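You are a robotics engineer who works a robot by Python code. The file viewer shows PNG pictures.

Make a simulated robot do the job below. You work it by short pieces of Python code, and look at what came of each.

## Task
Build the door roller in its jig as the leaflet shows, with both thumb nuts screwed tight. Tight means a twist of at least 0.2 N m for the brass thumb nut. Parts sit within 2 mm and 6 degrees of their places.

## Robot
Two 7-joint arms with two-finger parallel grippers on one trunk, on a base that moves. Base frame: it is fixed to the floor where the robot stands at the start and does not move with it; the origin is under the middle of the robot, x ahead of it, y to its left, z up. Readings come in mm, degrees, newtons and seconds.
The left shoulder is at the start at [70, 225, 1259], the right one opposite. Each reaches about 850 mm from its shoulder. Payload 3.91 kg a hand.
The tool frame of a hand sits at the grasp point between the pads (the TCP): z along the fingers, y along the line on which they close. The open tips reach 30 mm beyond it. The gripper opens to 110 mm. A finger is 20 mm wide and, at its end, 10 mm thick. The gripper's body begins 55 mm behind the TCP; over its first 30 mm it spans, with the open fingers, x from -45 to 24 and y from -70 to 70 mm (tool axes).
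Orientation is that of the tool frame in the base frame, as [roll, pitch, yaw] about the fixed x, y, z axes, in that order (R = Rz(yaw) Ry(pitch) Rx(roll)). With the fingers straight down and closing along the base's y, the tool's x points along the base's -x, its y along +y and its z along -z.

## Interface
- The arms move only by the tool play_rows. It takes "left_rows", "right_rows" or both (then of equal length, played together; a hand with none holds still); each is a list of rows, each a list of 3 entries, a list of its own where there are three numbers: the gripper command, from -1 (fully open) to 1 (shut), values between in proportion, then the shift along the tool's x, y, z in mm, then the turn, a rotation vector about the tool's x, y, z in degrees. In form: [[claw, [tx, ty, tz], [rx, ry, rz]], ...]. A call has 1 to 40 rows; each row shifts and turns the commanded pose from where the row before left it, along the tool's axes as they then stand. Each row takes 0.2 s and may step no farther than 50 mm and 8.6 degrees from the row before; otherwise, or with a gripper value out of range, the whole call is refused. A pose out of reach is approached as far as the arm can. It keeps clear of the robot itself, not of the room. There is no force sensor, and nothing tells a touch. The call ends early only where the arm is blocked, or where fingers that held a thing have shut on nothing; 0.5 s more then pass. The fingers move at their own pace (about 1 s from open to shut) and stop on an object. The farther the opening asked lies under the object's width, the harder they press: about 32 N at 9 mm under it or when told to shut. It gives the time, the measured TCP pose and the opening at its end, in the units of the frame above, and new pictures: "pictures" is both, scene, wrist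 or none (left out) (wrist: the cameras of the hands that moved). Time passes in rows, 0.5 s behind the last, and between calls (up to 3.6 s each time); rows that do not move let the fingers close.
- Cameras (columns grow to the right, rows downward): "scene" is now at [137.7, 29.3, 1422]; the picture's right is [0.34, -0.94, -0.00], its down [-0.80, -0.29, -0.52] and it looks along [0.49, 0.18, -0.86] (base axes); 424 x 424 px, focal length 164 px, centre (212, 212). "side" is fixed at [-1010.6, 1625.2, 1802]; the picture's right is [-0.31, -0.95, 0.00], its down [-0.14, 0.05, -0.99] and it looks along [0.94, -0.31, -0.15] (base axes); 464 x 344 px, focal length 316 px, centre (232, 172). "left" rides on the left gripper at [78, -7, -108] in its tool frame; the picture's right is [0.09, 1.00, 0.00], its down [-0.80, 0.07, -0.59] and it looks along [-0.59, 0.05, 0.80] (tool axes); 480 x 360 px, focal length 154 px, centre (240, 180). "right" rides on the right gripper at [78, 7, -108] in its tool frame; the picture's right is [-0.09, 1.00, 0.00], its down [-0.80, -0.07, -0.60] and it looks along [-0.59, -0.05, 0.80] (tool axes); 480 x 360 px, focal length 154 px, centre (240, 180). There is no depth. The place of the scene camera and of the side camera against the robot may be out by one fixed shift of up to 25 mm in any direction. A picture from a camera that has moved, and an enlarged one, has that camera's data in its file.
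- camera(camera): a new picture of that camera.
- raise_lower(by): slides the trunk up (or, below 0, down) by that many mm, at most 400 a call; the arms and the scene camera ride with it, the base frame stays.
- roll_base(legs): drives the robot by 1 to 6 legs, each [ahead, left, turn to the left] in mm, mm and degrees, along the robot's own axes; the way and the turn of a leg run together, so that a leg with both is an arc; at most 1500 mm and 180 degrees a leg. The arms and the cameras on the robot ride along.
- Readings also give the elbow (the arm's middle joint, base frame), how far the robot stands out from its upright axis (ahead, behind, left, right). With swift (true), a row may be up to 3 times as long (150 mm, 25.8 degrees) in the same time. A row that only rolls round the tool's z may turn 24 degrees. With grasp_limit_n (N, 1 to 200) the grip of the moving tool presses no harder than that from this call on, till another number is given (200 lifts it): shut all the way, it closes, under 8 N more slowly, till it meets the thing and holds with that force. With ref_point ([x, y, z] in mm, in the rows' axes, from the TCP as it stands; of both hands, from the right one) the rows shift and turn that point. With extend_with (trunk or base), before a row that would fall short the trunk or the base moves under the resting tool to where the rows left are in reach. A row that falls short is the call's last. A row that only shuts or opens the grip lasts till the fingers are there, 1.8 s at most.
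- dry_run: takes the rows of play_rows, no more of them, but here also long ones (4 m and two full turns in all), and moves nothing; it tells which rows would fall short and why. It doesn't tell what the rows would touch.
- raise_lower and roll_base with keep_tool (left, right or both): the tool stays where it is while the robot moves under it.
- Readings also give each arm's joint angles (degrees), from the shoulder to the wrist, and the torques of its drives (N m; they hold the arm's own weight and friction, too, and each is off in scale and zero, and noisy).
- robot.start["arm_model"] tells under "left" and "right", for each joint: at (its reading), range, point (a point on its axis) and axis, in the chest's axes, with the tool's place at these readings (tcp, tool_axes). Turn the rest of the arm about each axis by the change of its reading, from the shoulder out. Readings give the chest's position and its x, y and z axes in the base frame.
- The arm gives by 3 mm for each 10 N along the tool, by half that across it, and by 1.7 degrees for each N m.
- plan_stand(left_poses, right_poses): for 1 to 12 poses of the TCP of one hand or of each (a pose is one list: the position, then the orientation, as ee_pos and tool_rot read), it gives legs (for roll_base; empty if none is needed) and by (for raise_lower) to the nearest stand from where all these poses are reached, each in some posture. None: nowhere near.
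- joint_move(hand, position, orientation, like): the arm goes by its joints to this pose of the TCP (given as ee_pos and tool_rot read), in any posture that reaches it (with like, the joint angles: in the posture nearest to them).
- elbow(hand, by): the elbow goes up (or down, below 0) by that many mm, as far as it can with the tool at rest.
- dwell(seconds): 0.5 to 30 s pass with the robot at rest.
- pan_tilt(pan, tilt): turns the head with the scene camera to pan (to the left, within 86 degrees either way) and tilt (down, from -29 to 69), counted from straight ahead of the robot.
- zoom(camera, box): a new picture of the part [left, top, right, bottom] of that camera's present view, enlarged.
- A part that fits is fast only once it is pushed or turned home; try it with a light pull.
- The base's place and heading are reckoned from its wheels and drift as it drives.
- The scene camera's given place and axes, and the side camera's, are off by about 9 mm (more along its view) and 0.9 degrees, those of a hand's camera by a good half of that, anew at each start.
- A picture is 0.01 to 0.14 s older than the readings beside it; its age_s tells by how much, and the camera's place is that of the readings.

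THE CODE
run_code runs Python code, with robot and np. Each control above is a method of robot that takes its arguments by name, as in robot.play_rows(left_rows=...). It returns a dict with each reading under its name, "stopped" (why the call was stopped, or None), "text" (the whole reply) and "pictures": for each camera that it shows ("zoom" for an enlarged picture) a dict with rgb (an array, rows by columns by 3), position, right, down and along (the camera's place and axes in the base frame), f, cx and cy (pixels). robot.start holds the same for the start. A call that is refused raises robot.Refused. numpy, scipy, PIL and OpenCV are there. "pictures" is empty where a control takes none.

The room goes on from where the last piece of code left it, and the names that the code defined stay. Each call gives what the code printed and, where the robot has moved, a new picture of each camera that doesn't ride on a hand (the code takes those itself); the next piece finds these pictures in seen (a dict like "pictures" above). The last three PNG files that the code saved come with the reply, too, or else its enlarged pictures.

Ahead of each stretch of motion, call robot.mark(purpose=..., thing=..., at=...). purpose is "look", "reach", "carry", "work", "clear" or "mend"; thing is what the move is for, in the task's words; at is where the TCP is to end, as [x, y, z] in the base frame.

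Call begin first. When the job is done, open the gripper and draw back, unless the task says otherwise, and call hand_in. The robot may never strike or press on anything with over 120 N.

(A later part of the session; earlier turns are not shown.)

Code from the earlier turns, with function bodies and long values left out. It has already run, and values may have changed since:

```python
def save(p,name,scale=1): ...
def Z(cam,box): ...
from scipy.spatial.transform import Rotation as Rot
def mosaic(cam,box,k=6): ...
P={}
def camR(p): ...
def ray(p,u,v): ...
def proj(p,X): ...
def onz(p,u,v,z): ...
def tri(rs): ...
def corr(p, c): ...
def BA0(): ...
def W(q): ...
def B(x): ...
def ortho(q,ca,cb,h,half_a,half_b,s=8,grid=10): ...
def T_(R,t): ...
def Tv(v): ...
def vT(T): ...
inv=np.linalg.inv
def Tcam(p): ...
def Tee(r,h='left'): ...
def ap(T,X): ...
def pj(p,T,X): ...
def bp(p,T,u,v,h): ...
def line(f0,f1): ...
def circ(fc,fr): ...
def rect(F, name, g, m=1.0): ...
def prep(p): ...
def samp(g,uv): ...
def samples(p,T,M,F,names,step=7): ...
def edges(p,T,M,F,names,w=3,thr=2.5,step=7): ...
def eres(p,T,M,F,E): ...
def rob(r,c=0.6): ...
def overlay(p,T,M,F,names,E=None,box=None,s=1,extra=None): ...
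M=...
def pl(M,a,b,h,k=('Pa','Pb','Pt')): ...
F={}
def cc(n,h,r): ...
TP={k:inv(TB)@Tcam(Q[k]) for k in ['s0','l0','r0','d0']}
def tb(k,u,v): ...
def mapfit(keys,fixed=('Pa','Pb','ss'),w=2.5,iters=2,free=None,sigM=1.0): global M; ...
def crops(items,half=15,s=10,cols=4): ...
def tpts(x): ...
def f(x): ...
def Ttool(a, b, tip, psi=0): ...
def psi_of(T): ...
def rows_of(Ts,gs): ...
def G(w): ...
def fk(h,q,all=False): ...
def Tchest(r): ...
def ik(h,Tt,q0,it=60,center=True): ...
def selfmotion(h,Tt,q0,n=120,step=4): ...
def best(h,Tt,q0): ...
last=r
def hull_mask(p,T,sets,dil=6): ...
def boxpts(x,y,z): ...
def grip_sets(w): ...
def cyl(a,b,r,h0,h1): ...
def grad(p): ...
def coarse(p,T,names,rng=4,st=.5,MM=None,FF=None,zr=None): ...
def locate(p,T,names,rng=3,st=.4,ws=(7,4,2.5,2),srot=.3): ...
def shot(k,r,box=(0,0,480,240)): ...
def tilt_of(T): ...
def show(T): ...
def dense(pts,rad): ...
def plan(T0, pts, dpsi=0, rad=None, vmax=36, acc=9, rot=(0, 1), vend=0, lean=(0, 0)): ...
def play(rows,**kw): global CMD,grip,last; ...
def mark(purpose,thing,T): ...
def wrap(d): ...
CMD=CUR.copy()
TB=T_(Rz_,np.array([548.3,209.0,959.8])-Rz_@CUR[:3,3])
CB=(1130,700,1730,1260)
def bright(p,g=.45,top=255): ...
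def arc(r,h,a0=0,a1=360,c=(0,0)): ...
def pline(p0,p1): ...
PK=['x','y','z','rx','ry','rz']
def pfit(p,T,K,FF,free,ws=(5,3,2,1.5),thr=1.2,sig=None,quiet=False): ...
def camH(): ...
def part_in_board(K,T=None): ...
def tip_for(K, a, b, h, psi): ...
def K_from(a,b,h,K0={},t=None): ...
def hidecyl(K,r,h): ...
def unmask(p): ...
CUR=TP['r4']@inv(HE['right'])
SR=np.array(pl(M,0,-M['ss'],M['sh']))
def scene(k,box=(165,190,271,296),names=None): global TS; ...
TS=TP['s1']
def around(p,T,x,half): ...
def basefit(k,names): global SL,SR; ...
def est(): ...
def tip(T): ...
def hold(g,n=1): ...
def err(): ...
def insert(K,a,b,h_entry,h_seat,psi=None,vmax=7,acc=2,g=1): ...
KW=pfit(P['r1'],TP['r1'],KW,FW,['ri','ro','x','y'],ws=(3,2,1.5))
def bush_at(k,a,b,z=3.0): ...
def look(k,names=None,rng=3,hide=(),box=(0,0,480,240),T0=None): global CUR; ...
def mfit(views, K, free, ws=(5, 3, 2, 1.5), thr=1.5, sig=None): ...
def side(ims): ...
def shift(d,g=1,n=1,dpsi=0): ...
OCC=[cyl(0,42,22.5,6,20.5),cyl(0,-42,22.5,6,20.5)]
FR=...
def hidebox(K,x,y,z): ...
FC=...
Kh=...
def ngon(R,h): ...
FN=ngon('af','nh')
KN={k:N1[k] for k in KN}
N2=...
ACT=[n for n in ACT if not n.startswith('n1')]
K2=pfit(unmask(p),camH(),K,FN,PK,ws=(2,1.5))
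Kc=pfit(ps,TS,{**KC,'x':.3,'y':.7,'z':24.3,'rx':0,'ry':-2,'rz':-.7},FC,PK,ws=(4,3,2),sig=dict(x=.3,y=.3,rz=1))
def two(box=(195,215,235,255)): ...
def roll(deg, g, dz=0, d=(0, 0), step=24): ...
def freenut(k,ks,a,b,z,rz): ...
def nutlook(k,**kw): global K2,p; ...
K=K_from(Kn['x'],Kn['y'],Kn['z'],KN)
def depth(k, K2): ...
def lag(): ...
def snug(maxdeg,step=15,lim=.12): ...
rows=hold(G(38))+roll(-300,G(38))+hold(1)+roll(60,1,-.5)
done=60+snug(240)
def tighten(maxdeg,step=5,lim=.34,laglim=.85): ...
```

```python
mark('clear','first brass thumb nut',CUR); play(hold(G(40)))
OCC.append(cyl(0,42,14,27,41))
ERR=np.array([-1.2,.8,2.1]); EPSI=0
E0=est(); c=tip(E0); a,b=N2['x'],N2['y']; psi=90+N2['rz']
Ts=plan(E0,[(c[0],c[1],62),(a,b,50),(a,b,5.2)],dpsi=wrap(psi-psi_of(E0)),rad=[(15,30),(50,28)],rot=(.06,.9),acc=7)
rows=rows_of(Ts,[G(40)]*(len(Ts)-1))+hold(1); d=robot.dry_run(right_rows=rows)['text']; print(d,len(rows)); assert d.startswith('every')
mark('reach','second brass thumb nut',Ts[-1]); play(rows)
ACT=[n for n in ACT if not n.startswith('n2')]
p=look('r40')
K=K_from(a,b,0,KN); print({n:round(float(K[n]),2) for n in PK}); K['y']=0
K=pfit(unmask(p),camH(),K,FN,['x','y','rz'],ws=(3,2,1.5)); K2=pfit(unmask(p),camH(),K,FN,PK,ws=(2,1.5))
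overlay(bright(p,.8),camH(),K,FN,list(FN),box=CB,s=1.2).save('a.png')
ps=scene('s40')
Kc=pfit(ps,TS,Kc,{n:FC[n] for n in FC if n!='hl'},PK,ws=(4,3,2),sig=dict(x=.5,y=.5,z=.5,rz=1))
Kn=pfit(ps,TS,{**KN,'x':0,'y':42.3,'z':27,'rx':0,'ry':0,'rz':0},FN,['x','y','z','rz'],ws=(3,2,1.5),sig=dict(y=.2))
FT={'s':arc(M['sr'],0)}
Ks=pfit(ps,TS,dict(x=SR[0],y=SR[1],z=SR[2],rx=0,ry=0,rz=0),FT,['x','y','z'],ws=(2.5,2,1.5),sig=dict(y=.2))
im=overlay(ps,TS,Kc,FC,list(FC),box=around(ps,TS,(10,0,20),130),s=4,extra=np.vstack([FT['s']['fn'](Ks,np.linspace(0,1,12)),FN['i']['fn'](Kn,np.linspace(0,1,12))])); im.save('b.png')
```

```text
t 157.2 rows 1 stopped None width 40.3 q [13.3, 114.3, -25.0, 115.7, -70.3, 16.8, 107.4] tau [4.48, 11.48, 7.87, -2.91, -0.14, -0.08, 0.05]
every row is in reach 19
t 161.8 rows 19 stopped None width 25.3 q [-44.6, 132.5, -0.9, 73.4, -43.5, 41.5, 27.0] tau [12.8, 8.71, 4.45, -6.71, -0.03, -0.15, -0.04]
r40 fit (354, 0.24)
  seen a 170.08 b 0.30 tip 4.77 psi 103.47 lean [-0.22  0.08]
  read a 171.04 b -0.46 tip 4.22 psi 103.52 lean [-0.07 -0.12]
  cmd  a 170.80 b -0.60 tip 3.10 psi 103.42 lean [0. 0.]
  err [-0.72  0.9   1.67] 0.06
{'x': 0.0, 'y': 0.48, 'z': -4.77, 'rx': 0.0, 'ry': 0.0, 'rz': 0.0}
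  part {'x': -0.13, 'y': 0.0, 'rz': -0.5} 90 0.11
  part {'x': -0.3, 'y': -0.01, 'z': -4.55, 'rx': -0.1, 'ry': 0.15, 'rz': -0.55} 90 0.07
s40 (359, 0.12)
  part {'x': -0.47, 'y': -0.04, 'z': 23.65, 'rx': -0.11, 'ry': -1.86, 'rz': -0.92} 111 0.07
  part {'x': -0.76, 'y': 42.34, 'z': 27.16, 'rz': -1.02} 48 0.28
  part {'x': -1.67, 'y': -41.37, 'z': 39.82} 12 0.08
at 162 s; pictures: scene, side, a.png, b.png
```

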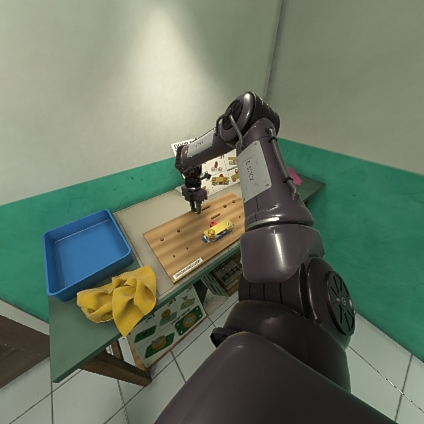

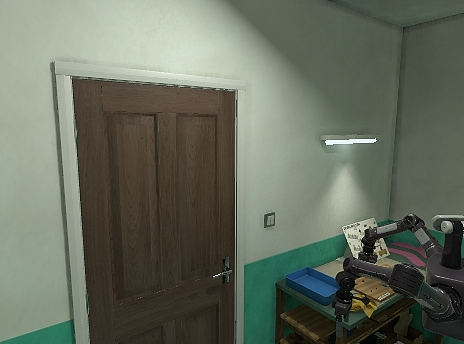

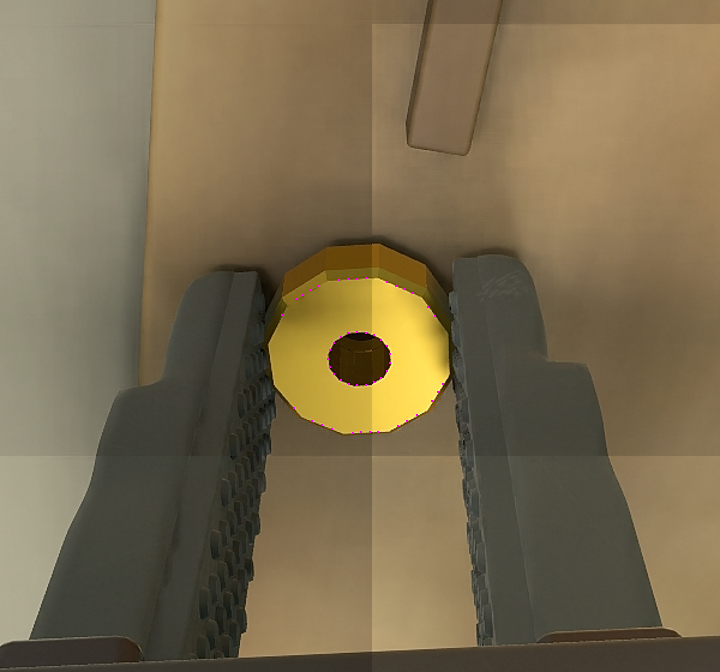

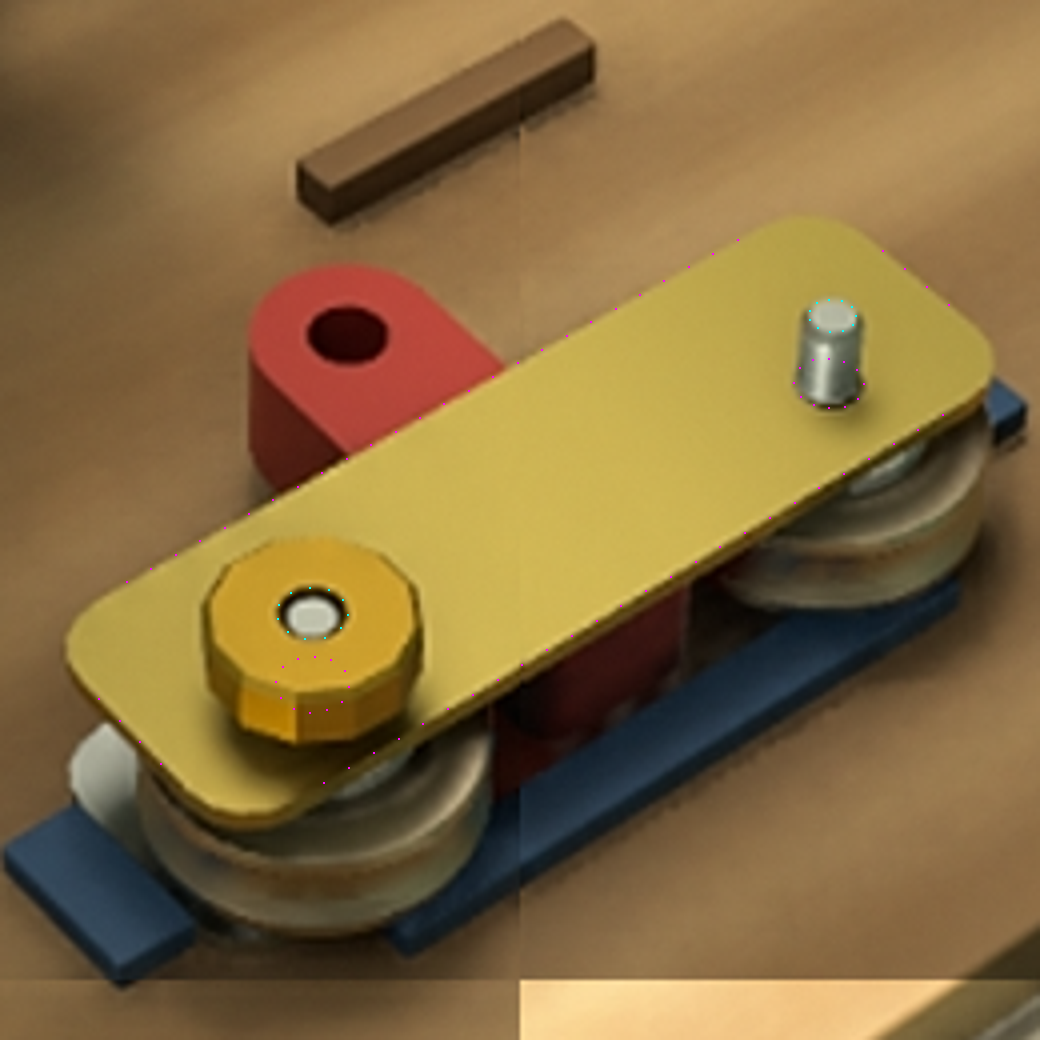

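```python
K['z']=-4.7; K['x']=-.18
SR2=np.array([-1.6,-41.5,39.8]); LEAN=1.7
psi=282; ERR=np.array([-1.4,.8,2.1]); E0=est(); c=tip(E0)
def tip_lean(K,top,up,psi):
    R=Rot.from_euler('y',-LEAN,degrees=True); return top+R.apply(np.array([0,0,up])-Rot.from_euler('z',psi,degrees=True).apply([K['x'],K['y'],K['z']]))
tg=tip_lean(K,SR2,2.8,psi)
Ts=plan(E0,[(c[0],c[1],62),(tg[0],tg[1],62),tg],dpsi=psi-psi_of(E0),rad=[(42,50),(35,12)],rot=(.04,.97),vmax=30,acc=6,lean=(LEAN,0))
rows=rows_of(Ts,[1]*(len(Ts)-1)); d=robot.dry_run(right_rows=rows)['text']; print(d,len(rows),show(Ts[-1])); assert d.startswith('every')
mark('carry','second brass thumb nut onto the right stud',Ts[-1]); play(rows)
p=look('r41',hide=hidecyl(K,13.6,13.6))
K=pfit(unmask(p),camH(),K,FN,['x','y','rz'],ws=(3,2,1.5)); print(part_in_board(K)[:3,3],SR2)
FCn={n:FC[n] for n in FC if n[0]!='h'}
Kc=mfit([(p,TP['r41'],FCn),(P['s40'],TP['s40'],FCn)],Kc,PK,ws=(4,3,2,1.5))
Kn=mfit([(p,TP['r41'],FN),(P['s40'],TP['s40'],FN)],{**Kn,'ry':-1.8},['x','y','z','rz'],ws=(5,3,2,1.5))
overlay(bright(p,.9),TP['r41'],Kn,FN,list(FN),box=(900,200,2000,1260)).save('a.png')
```

```text
every row is in reach 29 a -1.79 b -41.68 tip 47.30 psi -78.01 lean [1.7 0. ]
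t 167.9 rows 29 stopped None width 25.3 q [3.8, 137.4, -42.3, 112.4, -38.1, 30.8, -153.6] tau [4.65, 12.47, 4.82, -4.89, 0.09, -0.15, -0.01]
r41 fit (347, 0.13)
  seen a -1.98 b -42.39 tip 46.97 psi -77.83 lean [1.51 0.14]
  read a -0.94 b -43.98 tip 46.03 psi -77.88 lean [1.7  0.16]
  cmd  a -0.39 b -42.48 tip 45.20 psi -78.01 lean [1.7 0. ]
  err [-1.59  0.09  1.77] 0.18
  part {'x': -0.15, 'y': 0.0, 'rz': -0.1} 87 0.2
[ -1.88 -42.24  42.27] [ -1.6 -41.5  39.8]
  part {'x': -0.82, 'y': 0.1, 'z': 24.14, 'rx': 0.11, 'ry': -1.84, 'rz': -0.71} 243 0.08
  part {'x': -0.23, 'y': 42.12, 'z': 27.49, 'rz': -1.7} 227 0.13
at 168 s; pictures: scene, side, a.png
```

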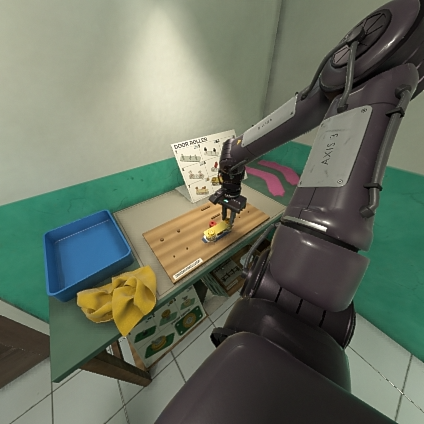

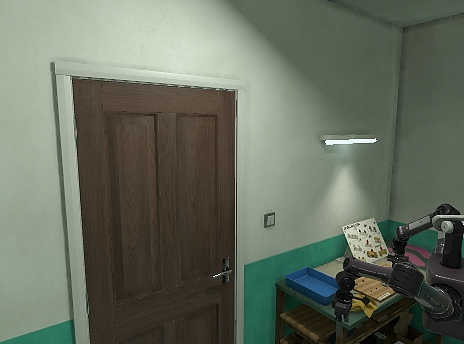

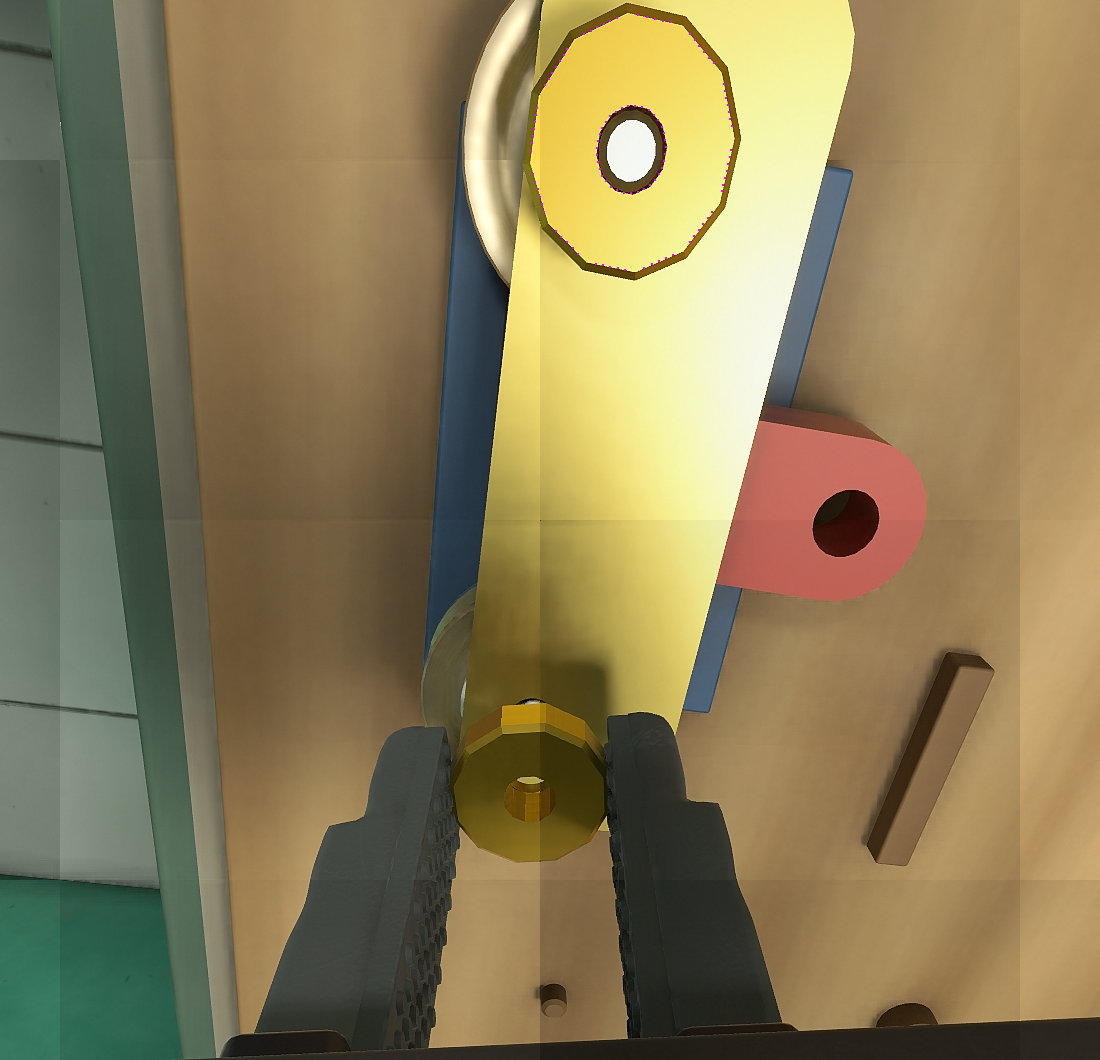

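```python
rows=shift([.28,.35,-.6])+[[1,[0,0,d],[0,0,0]] for d in (1.5,2.2,2.8,2.6,1.4)]
mark('work','second brass thumb nut',CUR@Tv(np.array([0,0,11.1,0,0,0]))); play(rows)
nutlook('r42'); depth('r42',K2); two((203,208,243,248))
```

```text
t 169.5 rows 6 stopped None width 25.3 q [2.9, 136.1, -42.3, 112.1, -37.6, 29.5, -153.5] tau [3.74, 12.1, 6.1, -5.77, 0.27, -0.03, -0.02]
r42 fit (349, 0.15)
  seen a -1.20 b -42.13 tip 37.15 psi -77.87 lean [1.52 0.23]
  read a -1.21 b -43.43 tip 36.33 psi -77.88 lean [1.68 0.26]
  cmd  a 0.20 b -42.13 tip 34.10 psi -78.01 lean [1.7 0. ]
  err [-1.41 -0.    3.05] 0.13
  part {'x': -0.2, 'y': -0.0, 'rz': -0.31} 87 0.17
  nut [ -1.12 -41.91  32.45   1.24  -1.12 -78.18]
  stud tip in nut 7.55 -> nut bottom 31.83
at 170 s; pictures: scene, side, a.png
```

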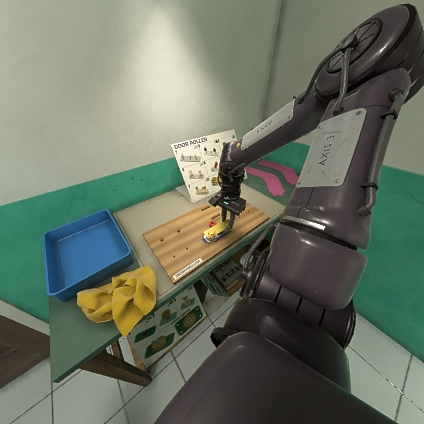

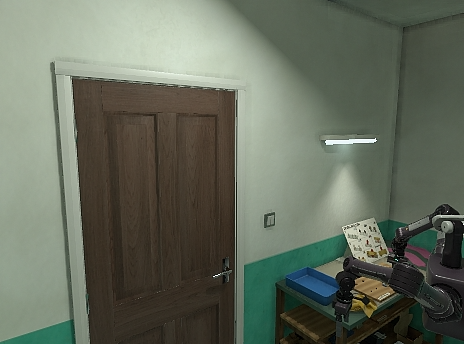

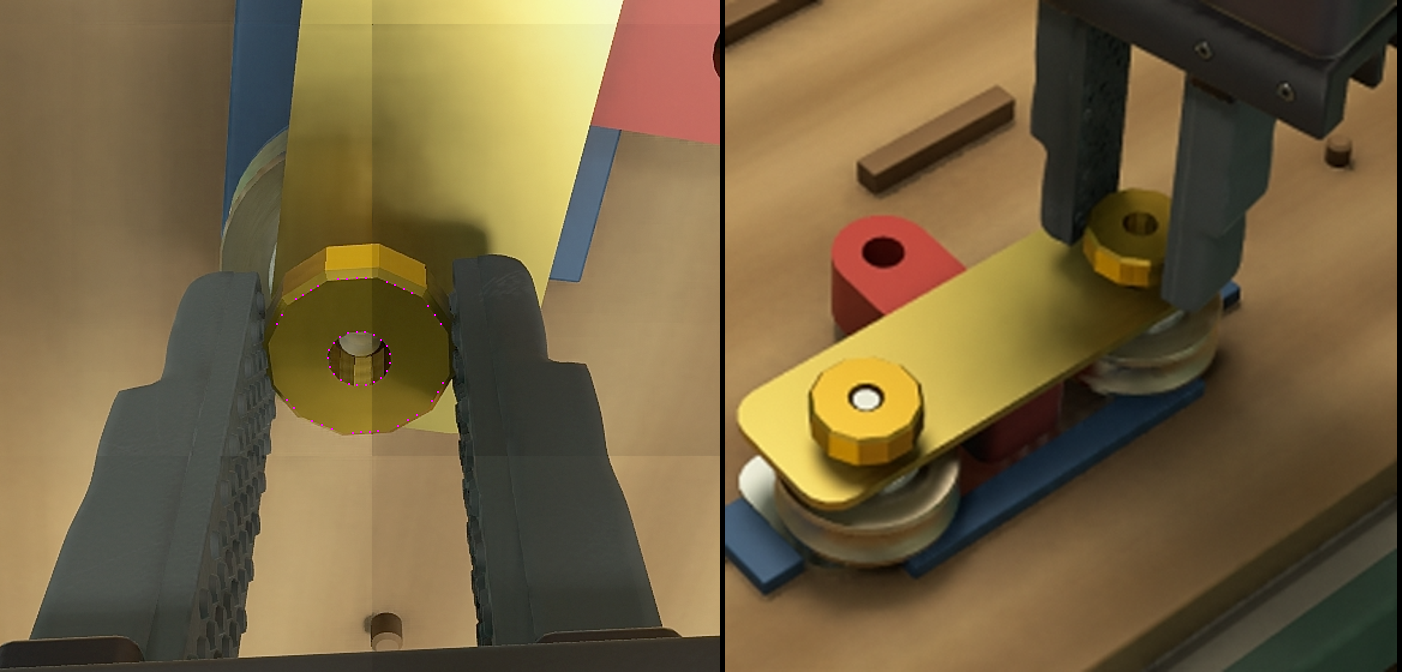

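```python
rows=roll(315,1,-1.1,(.03,.1)); print(robot.dry_run(right_rows=rows)['text']); play(rows)
nutlook('r43'); depth('r43',K2); two((203,208,243,248))
```

```text
every row is in reach
t 172.9 rows 15 stopped None width 25.3 q [32.6, 115.2, -45.7, 107.7, -72.0, 16.1, 148.1] tau [3.13, 11.8, 8.17, -2.94, 0.24, -0.14, -0.02]
r43 fit (237, 0.2)
  seen a -0.83 b -42.27 tip 35.74 psi -32.88 lean [ 1.66 -0.2 ]
  read a -0.31 b -43.28 tip 34.73 psi -32.98 lean [ 1.61 -0.09]
  cmd  a 0.23 b -42.03 tip 33.00 psi -33.01 lean [1.7 0. ]
  err [-1.06 -0.25  2.74] 0.13
  part {'x': -0.19, 'y': 0.0, 'rz': 0.2} 88 0.2
  nut [ -0.85 -42.18  31.04   0.28  -1.67 -32.66]
  stud tip in nut 8.75 -> nut bottom 30.63
at 173 s; pictures: scene, side, a.png
```

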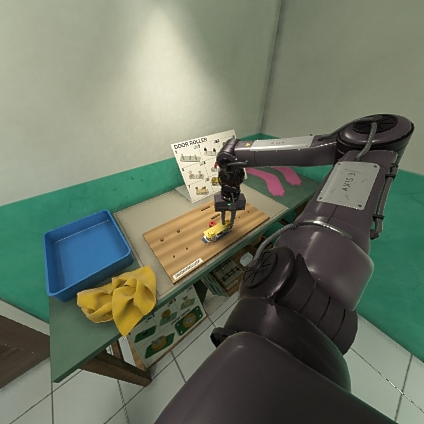

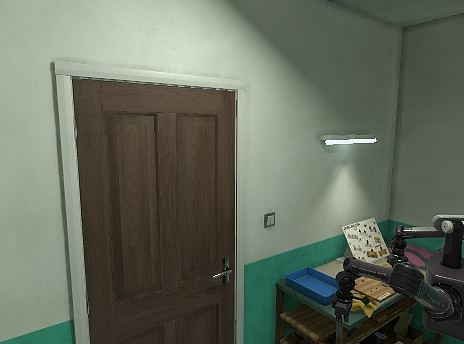

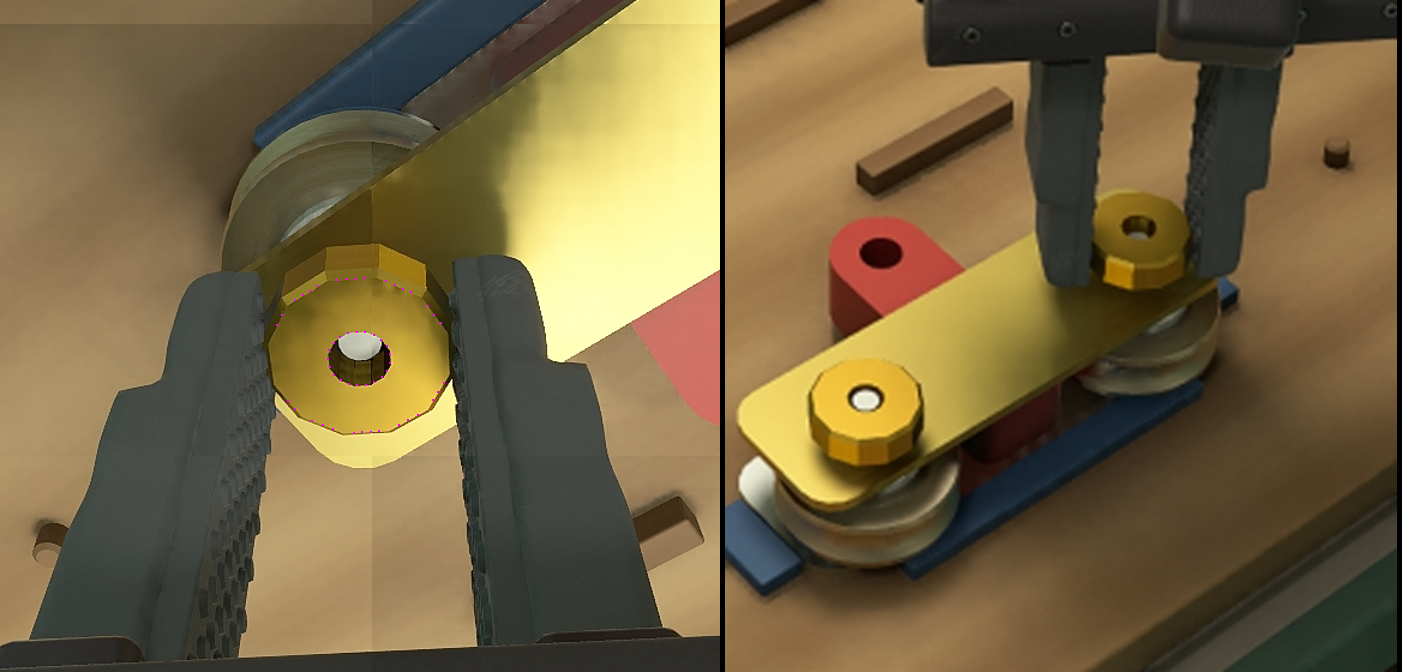

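```python
for i in range(3):
    rows=hold(G(38))+roll(-300,G(38),.4 if i==0 else 0,(-.25,.25) if i==0 else (0,0))+hold(1)+roll(300,1,-1.05); play(rows); print('lag %.2f'%lag())
    if last['stopped'] or last['right_joint torques'][6]>.15 or lag()>.5: break
nutlook('r44'); depth('r44',K2); two((203,208,243,248))
```

```text
t 180.6 rows 30 stopped None width 25.3 q [32.6, 115.3, -45.8, 107.9, -71.9, 16.0, 148.2] tau [3.68, 12.04, 8.23, -3.17, 0.42, 0.07, -0.08]
lag 0.13
t 188.2 rows 30 stopped None width 25.3 q [31.9, 115.8, -45.9, 108.2, -70.8, 16.2, 148.5] tau [2.97, 11.7, 9.07, -2.95, 0.01, 0.34, -0.01]
lag 0.13
t 196.0 rows 30 stopped None width 25.3 q [31.2, 115.6, -45.3, 107.8, -70.9, 16.5, 148.7] tau [3.23, 10.97, 7.95, -2.85, 0.67, 0.02, -0.06]
lag -0.17
r44 fit (224, 0.26)
  seen a -1.05 b -41.71 tip 32.70 psi -33.15 lean [ 1.57 -0.07]
  read a -0.46 b -42.59 tip 31.53 psi -33.18 lean [ 1.53 -0.04]
  cmd  a 0.03 b -41.70 tip 30.25 psi -33.01 lean [1.7 0. ]
  err [-1.08 -0.02  2.45] -0.14
  part {'x': 0.75, 'y': -0.01, 'rz': 0.4} 88 0.19
  nut [ -0.3  -42.13  28.02   0.38  -1.55 -32.74]
  stud tip in nut 11.90 -> nut bottom 27.48
at 196 s; pictures: scene, side, a.png
```

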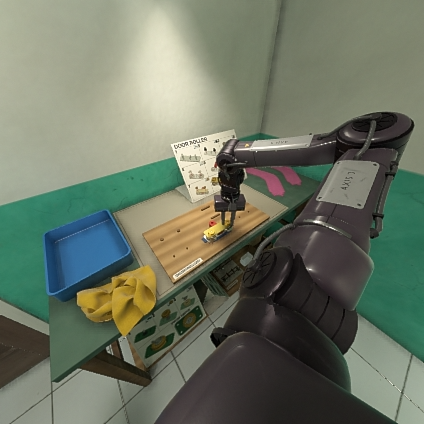

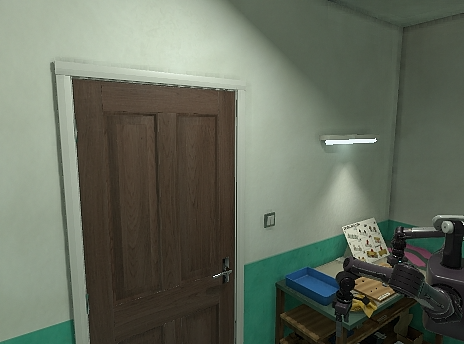

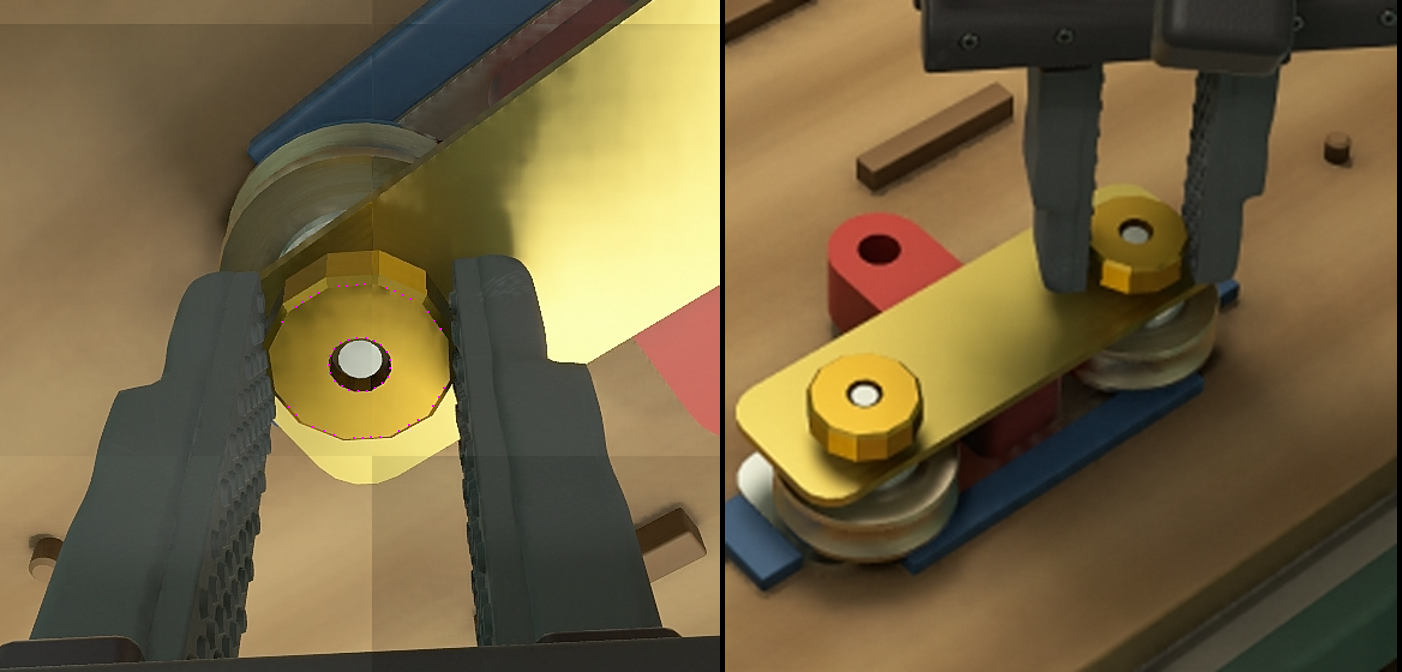

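```python
rows=hold(G(38))+roll(-300,G(38))+hold(1)+roll(200,1,-1.0); play(rows)
d1=snug(80,step=12)
nutlook('r45'); depth('r45',K2); two((203,208,243,248)); print(d1)
```

```text
t 203.1 rows 26 stopped None width 25.3 q [30.6, 116.1, -45.5, 108.1, -69.8, 16.7, 48.9] tau [3.21, 11.61, 8.09, -2.93, 0.22, 0.13, -0.14]
   turned 0 tau7 -0.14 lag 0.01
t 203.7 rows 1 stopped None width 25.3 q [32.0, 115.5, -46.1, 107.9, -70.8, 16.2, 60.3] tau [3.16, 11.7, 8.61, -3.25, 0.33, 0.0, -0.01]
   turned 12 tau7 -0.01 lag 0.11
t 204.6 rows 1 stopped None width 25.3 q [29.5, 116.5, -44.9, 108.2, -69.3, 17.0, 73.2] tau [2.88, 11.26, 9.49, -3.78, 0.47, -0.01, -0.05]
   turned 24 tau7 -0.05 lag -0.09
t 205.1 rows 1 stopped None width 25.3 q [30.9, 115.7, -45.3, 108.0, -70.6, 16.4, 84.5] tau [4.14, 12.28, 8.67, -3.33, 0.59, -0.05, 0.15]
   turned 36 tau7 0.15 lag 0.41
r45 fit (405, 0.17)
  seen a -1.44 b -41.73 tip 31.94 psi 31.34 lean [ 1.59 -0.14]
  read a -1.58 b -42.68 tip 31.23 psi 31.42 lean [ 1.44 -0.06]
  cmd  a 0.04 b -41.67 tip 29.25 psi 31.01 lean [1.7 0. ]
  err [-1.48 -0.06  2.69] 0.33
  part {'x': 0.3, 'y': -0.0, 'rz': -0.11} 88 0.19
  nut [ -1.05 -41.59  27.25  -0.57  -1.51  31.23]
  stud tip in nut 12.75 -> nut bottom 26.63
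36
at 205 s; pictures: scene, side, a.png
```

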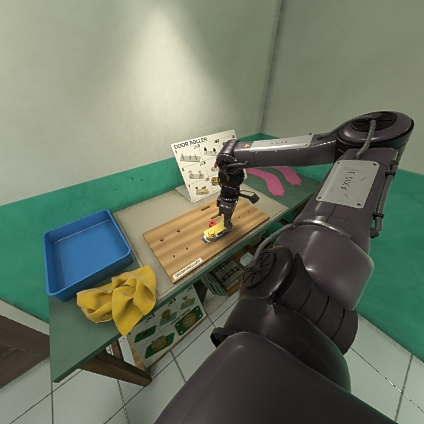

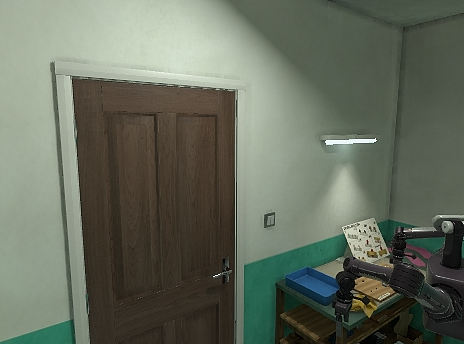

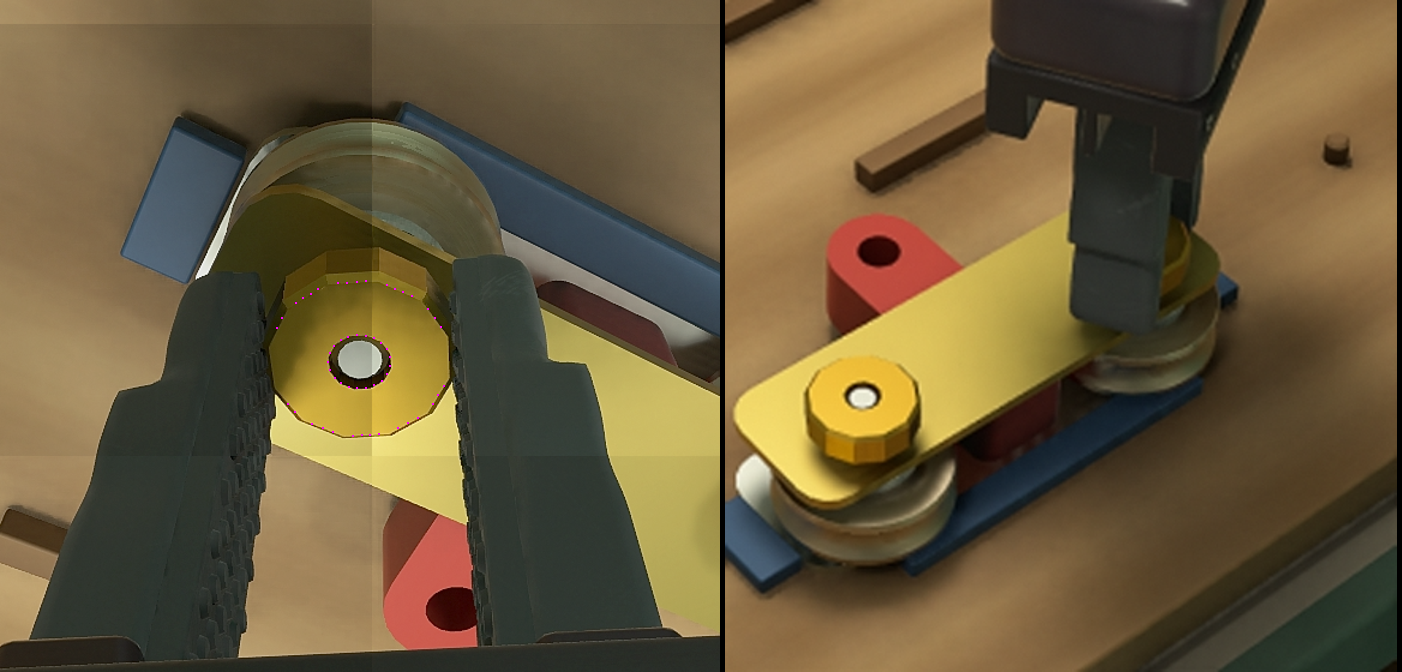

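```python
tighten(25)
p=look('r46',hide=hidecyl(K,13.6,13.6))
K2=pfit(unmask(p),camH(),{**K2,'rz':4},FN,['x','y','rz'],ws=(3,2,1.5)); print('  nut',vT(part_in_board(K2))); two((203,208,243,248))
```

```text
t 205.7 rows 1 stopped None width 25.3 q [31.4, 115.5, -45.5, 107.9, -70.9, 16.3, 89.0] tau [3.43, 11.52, 8.73, -4.06, 0.45, -0.02, 0.19]
   turned 5 tau7 0.19 lag 0.71
t 206.1 rows 1 stopped None width 25.3 q [32.2, 115.4, -46.1, 107.9, -71.0, 16.2, 93.7] tau [3.14, 11.41, 8.7, -4.01, 0.25, 0.04, 0.26]
   turned 10 tau7 0.26 lag 0.71
t 206.7 rows 1 stopped None width 25.4 q [32.5, 114.9, -45.9, 107.7, -71.8, 15.9, 98.7] tau [3.54, 11.06, 8.39, -3.67, 0.23, -0.1, 0.31]
   turned 15 tau7 0.31 lag 0.51
t 207.3 rows 1 stopped None width 25.6 q [29.4, 116.5, -44.7, 108.0, -69.3, 17.4, 104.3] tau [2.95, 12.18, 7.82, -4.04, -0.14, -0.12, 0.33]
   turned 20 tau7 0.33 lag 0.81
t 207.8 rows 1 stopped None width 25.8 q [30.0, 116.2, -44.9, 107.9, -69.9, 17.1, 109.3] tau [2.64, 11.89, 8.26, -4.17, -0.17, -0.24, 0.26]
   turned 25 tau7 0.26 lag 0.52
r46 fit (425, 0.18)
  seen a -1.00 b -41.44 tip 31.95 psi 6.60 lean [1.58 0.07]
  read a -0.99 b -42.21 tip 31.23 psi 6.52 lean [1.3  0.05]
  cmd  a 0.04 b -41.67 tip 29.25 psi 6.00 lean [1.7 0. ]
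  err [-1.05  0.23  2.7 ] 0.6
  part {'x': -0.41, 'y': 0.06, 'rz': 8.91} 93 0.21
  nut [ -1.29 -41.43  27.24  -0.14  -1.58  15.51]
at 208 s; pictures: scene, side, a.png
```

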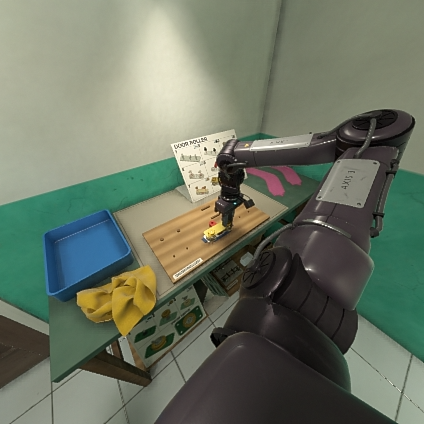

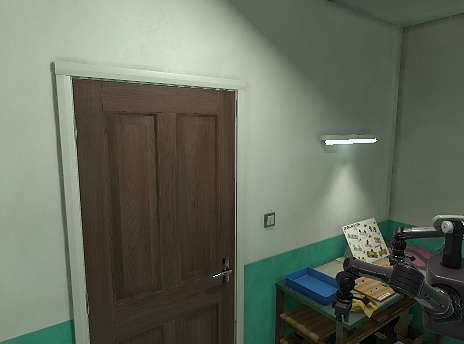

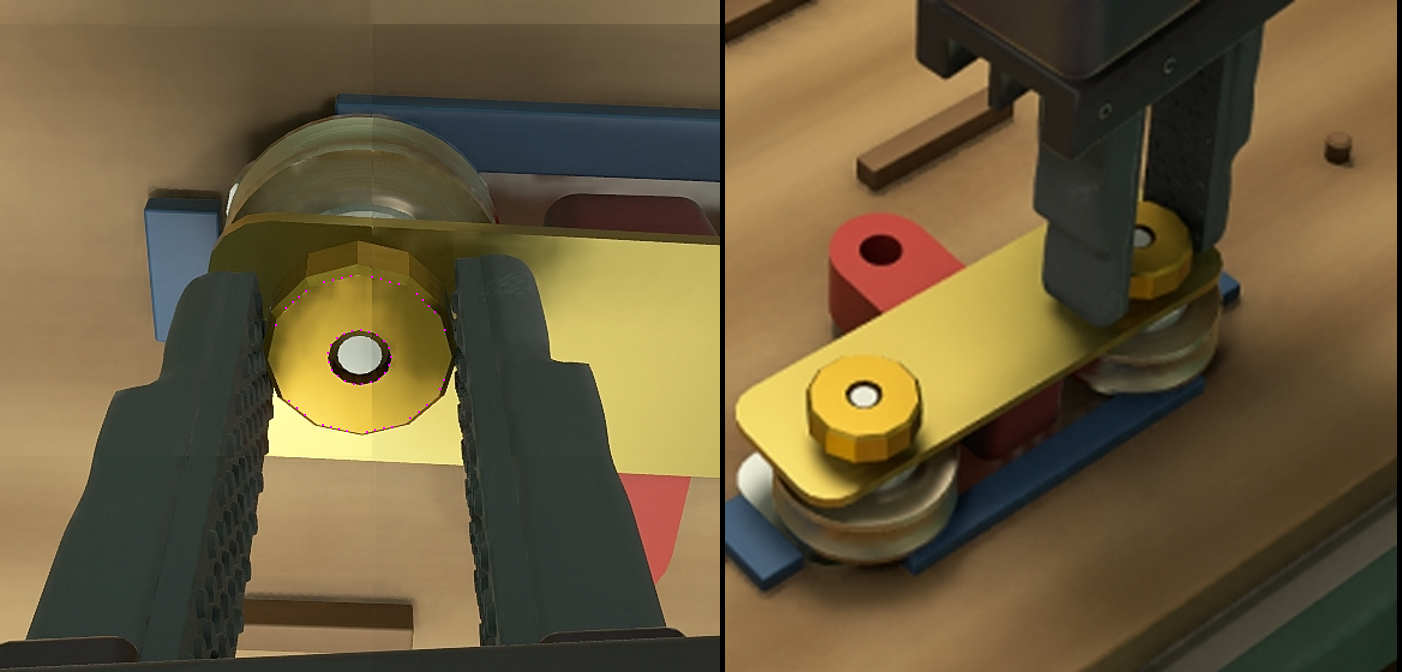

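```python
ERR=np.array([-1.1,.2,2.3]); E0=est(); c=tip(E0)
Ts=plan(E0,[(c[0]-.6,c[1],60),(c[0]-5,c[1],150)],rad=[(10,10)],rot=(.2,.9),acc=8)
rows=hold(G(42))+rows_of(Ts,[G(42)]*2+[-1]*(len(Ts)-3)); d=robot.dry_run(right_rows=rows)['text']; print(d); assert d.startswith('every')
mark('clear','door roller',Ts[-1]); play(rows)
OCC.append(cyl(0,-42,14,27,41))
p=look('r47'); ps=scene('s47')
V2=lambda FF:[(p,TP['r47'],FF),(ps,TS,FF)]
print('cover'); Kc=mfit(V2(FCn),Kc,PK,ws=(4,3,2,1.5))
print('nuts'); Kn1=mfit(V2(FN),Kn,['x','y','z','rz'],ws=(4,3,2,1.5)); Kn2=mfit(V2(FN),{**Kn,'x':-1.2,'y':-41.5,'rz':15.5},['x','y','z','rz'],ws=(4,3,2,1.5))
print('hanger'); FH=dict(b=FR['b'],o=arc(M['rw'],'rh',-85,85,c=(M['rs2'],0)),sl=pline((36,M['rw'],'rh'),(47,M['rw'],'rh')),sr=pline((36,-M['rw'],'rh'),(47,-M['rw'],'rh')))
Kh2=mfit(V2(FH),{**Kh,'ry':-2.5,'z':3.8},['x','y','z'],ws=(4,3,2,1.5))
print('wheels'); FWo=dict(o=arc('ro','ho',140,220))
for b_ in (42.3,-41.3): mfit(V2(FWo),{**KW,'x':0,'y':b_,'z':6.2,'rx':0,'ry':-1.8,'rz':0},['x','y','z'],ws=(4,3,2,1.5),sig=dict(x=1,y=1,z=1))
overlay(p,TP['r47'],M,F,[],box=around(p,TP['r47'],(10,0,20),330),s=1.6).save('a.png')
save(Z('scene',[197,212,237,252]),'b.png',2.4)
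save(Z('side',[366,266,416,303]),'c.png',2)
```

```text
every row is in reach
t 210.4 rows 9 stopped None width 109.9 q [18.2, 134.6, -30.7, 106.4, -70.2, 38.2, 108.7] tau [2.5, 12.19, 6.99, -6.26, -0.11, -0.02, -0.11]
r47 fit (495, 0.15)
  seen a -6.02 b -41.71 tip 149.74 psi 5.96 lean [0.18 0.14]
  read a -5.17 b -43.86 tip 149.32 psi 6.02 lean [-0.02  0.2 ]
  cmd  a -4.96 b -41.67 tip 147.70 psi 6.00 lean [-0.  0.]
  err [-1.06 -0.04  2.04] -0.04
s47 (411, 0.1)
cover
  part {'x': -0.9, 'y': 0.2, 'z': 24.2, 'rx': 0.05, 'ry': -1.66, 'rz': -0.86} 231 0.12
nuts
  part {'x': -0.18, 'y': 42.32, 'z': 27.05, 'rz': -1.64} 119 0.12
  part {'x': -1.25, 'y': -41.37, 'z': 27.19, 'rz': 18.12} 112 0.12
hanger
  part {'x': -1.41, 'y': 1.11, 'z': 3.81} 105 0.2
wheels
  part {'x': 0.12, 'y': 42.45, 'z': 5.87} 41 0.09
  part {'x': -1.12, 'y': -41.47, 'z': 8.0} 37 0.1
at 210 s; pictures: scene, side, a.png, b.png, c.png
```

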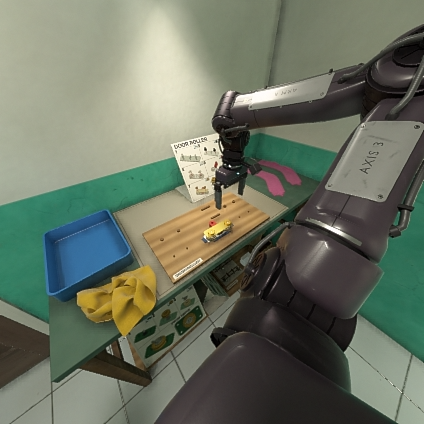

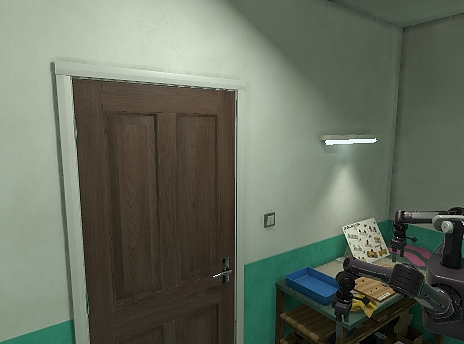

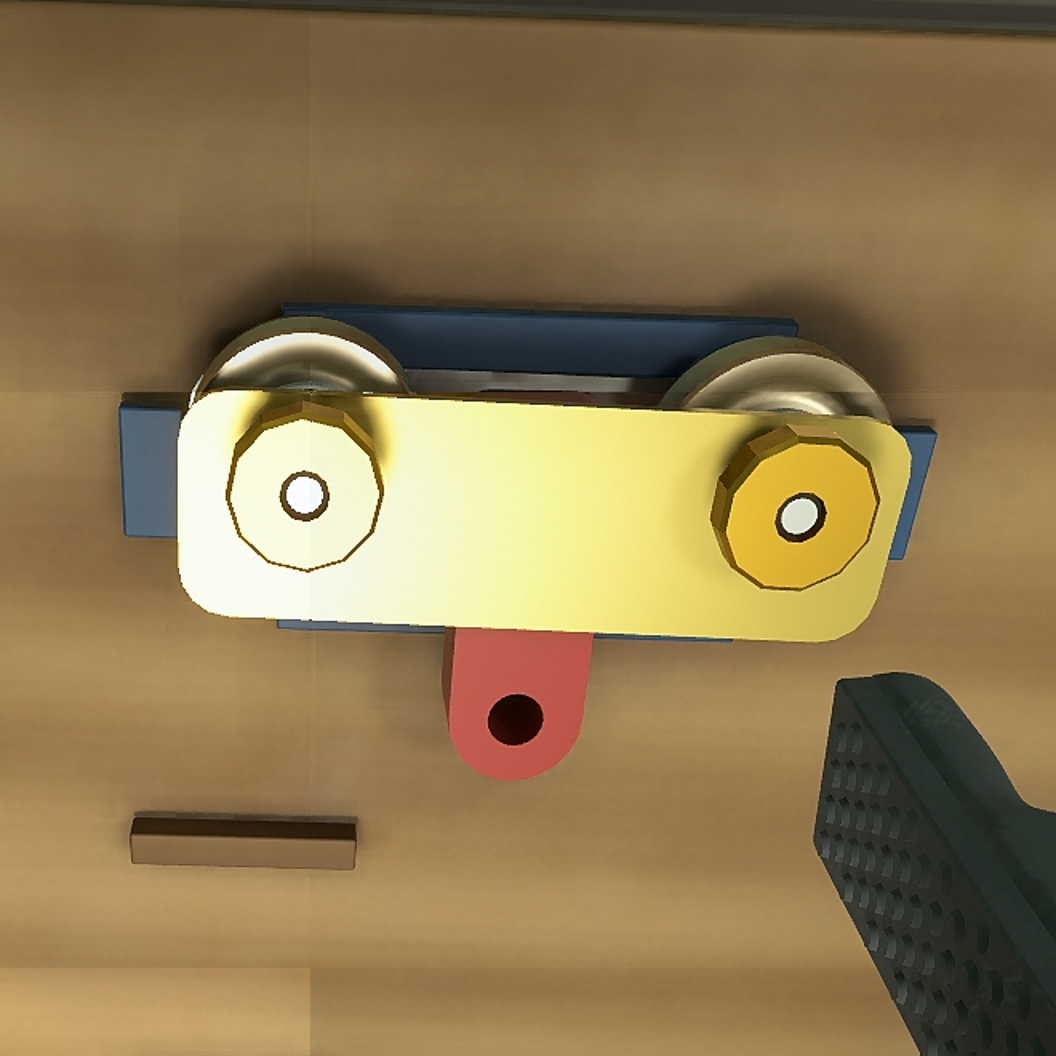

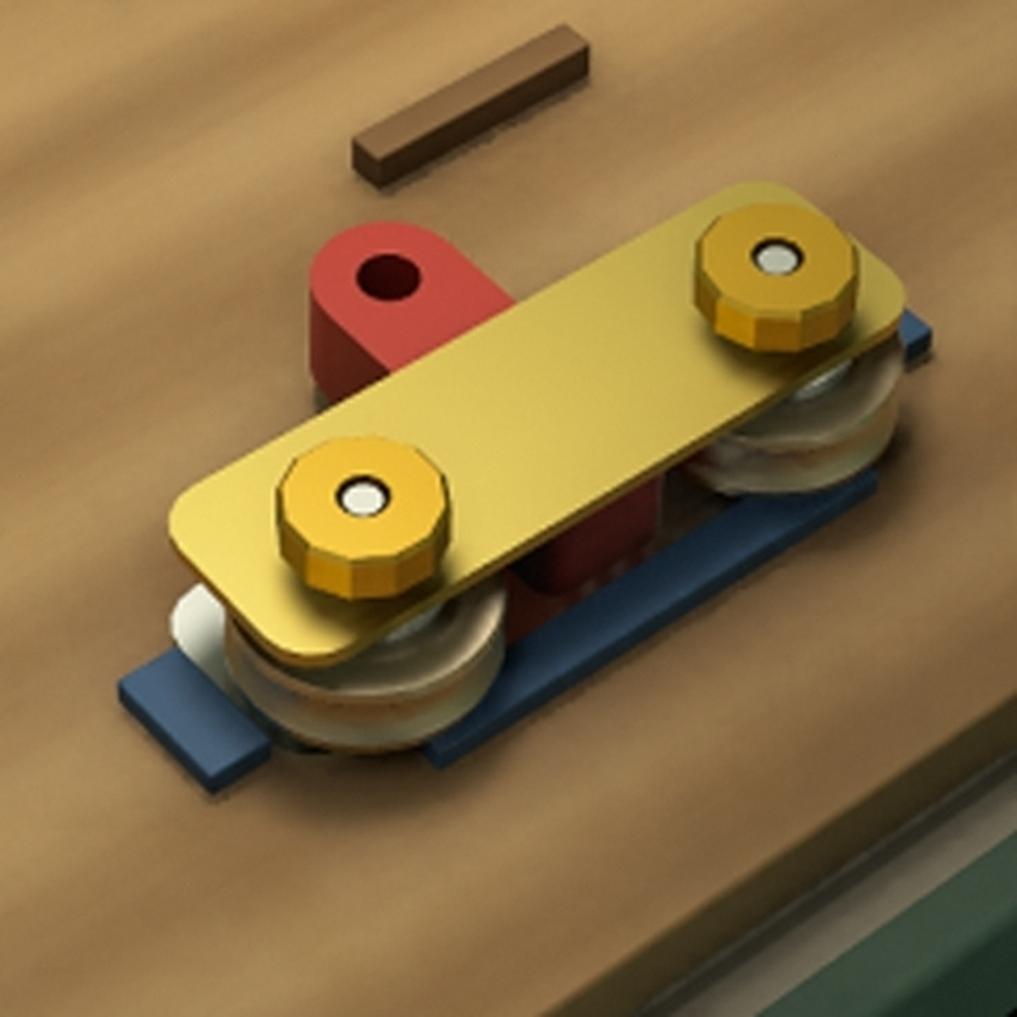

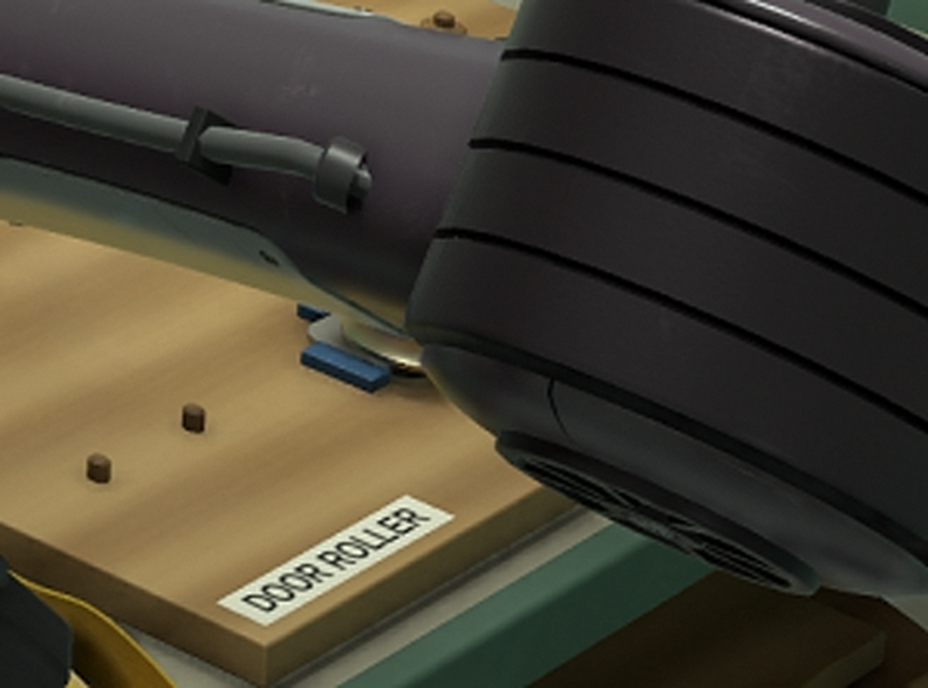

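```python
FW2=dict(o=arc('ro','ho',135,225),l=arc(22,.8,120,200))
ims=[]
for a_,b_ in ((.6,42.3),(-.5,-41.3)):
    KK={**KW,'x':a_,'y':b_,'z':6.2,'rx':0,'ry':-1.7,'rz':0}
    KK=mfit([(p,TP['r47'],{'o':FW2['o']}),(ps,TS,FW2)],KK,['x','z'],ws=(2.5,2,1.5),sig=dict(x=1,z=1))
    ims.append(overlay(bright(ps,.7),TS,KK,FW2,list(FW2),box=around(ps,TS,(0,b_,15),55),s=7))
side(ims).save('a.png')
save(Z('scene',[35,125,275,365]),'b.png',2)
```

```text
part {'x': 0.03, 'z': 6.13} 50 0.2
  part {'x': -1.23, 'z': 8.36} 56 0.24
at 210 s; pictures: a.png, b.png
```

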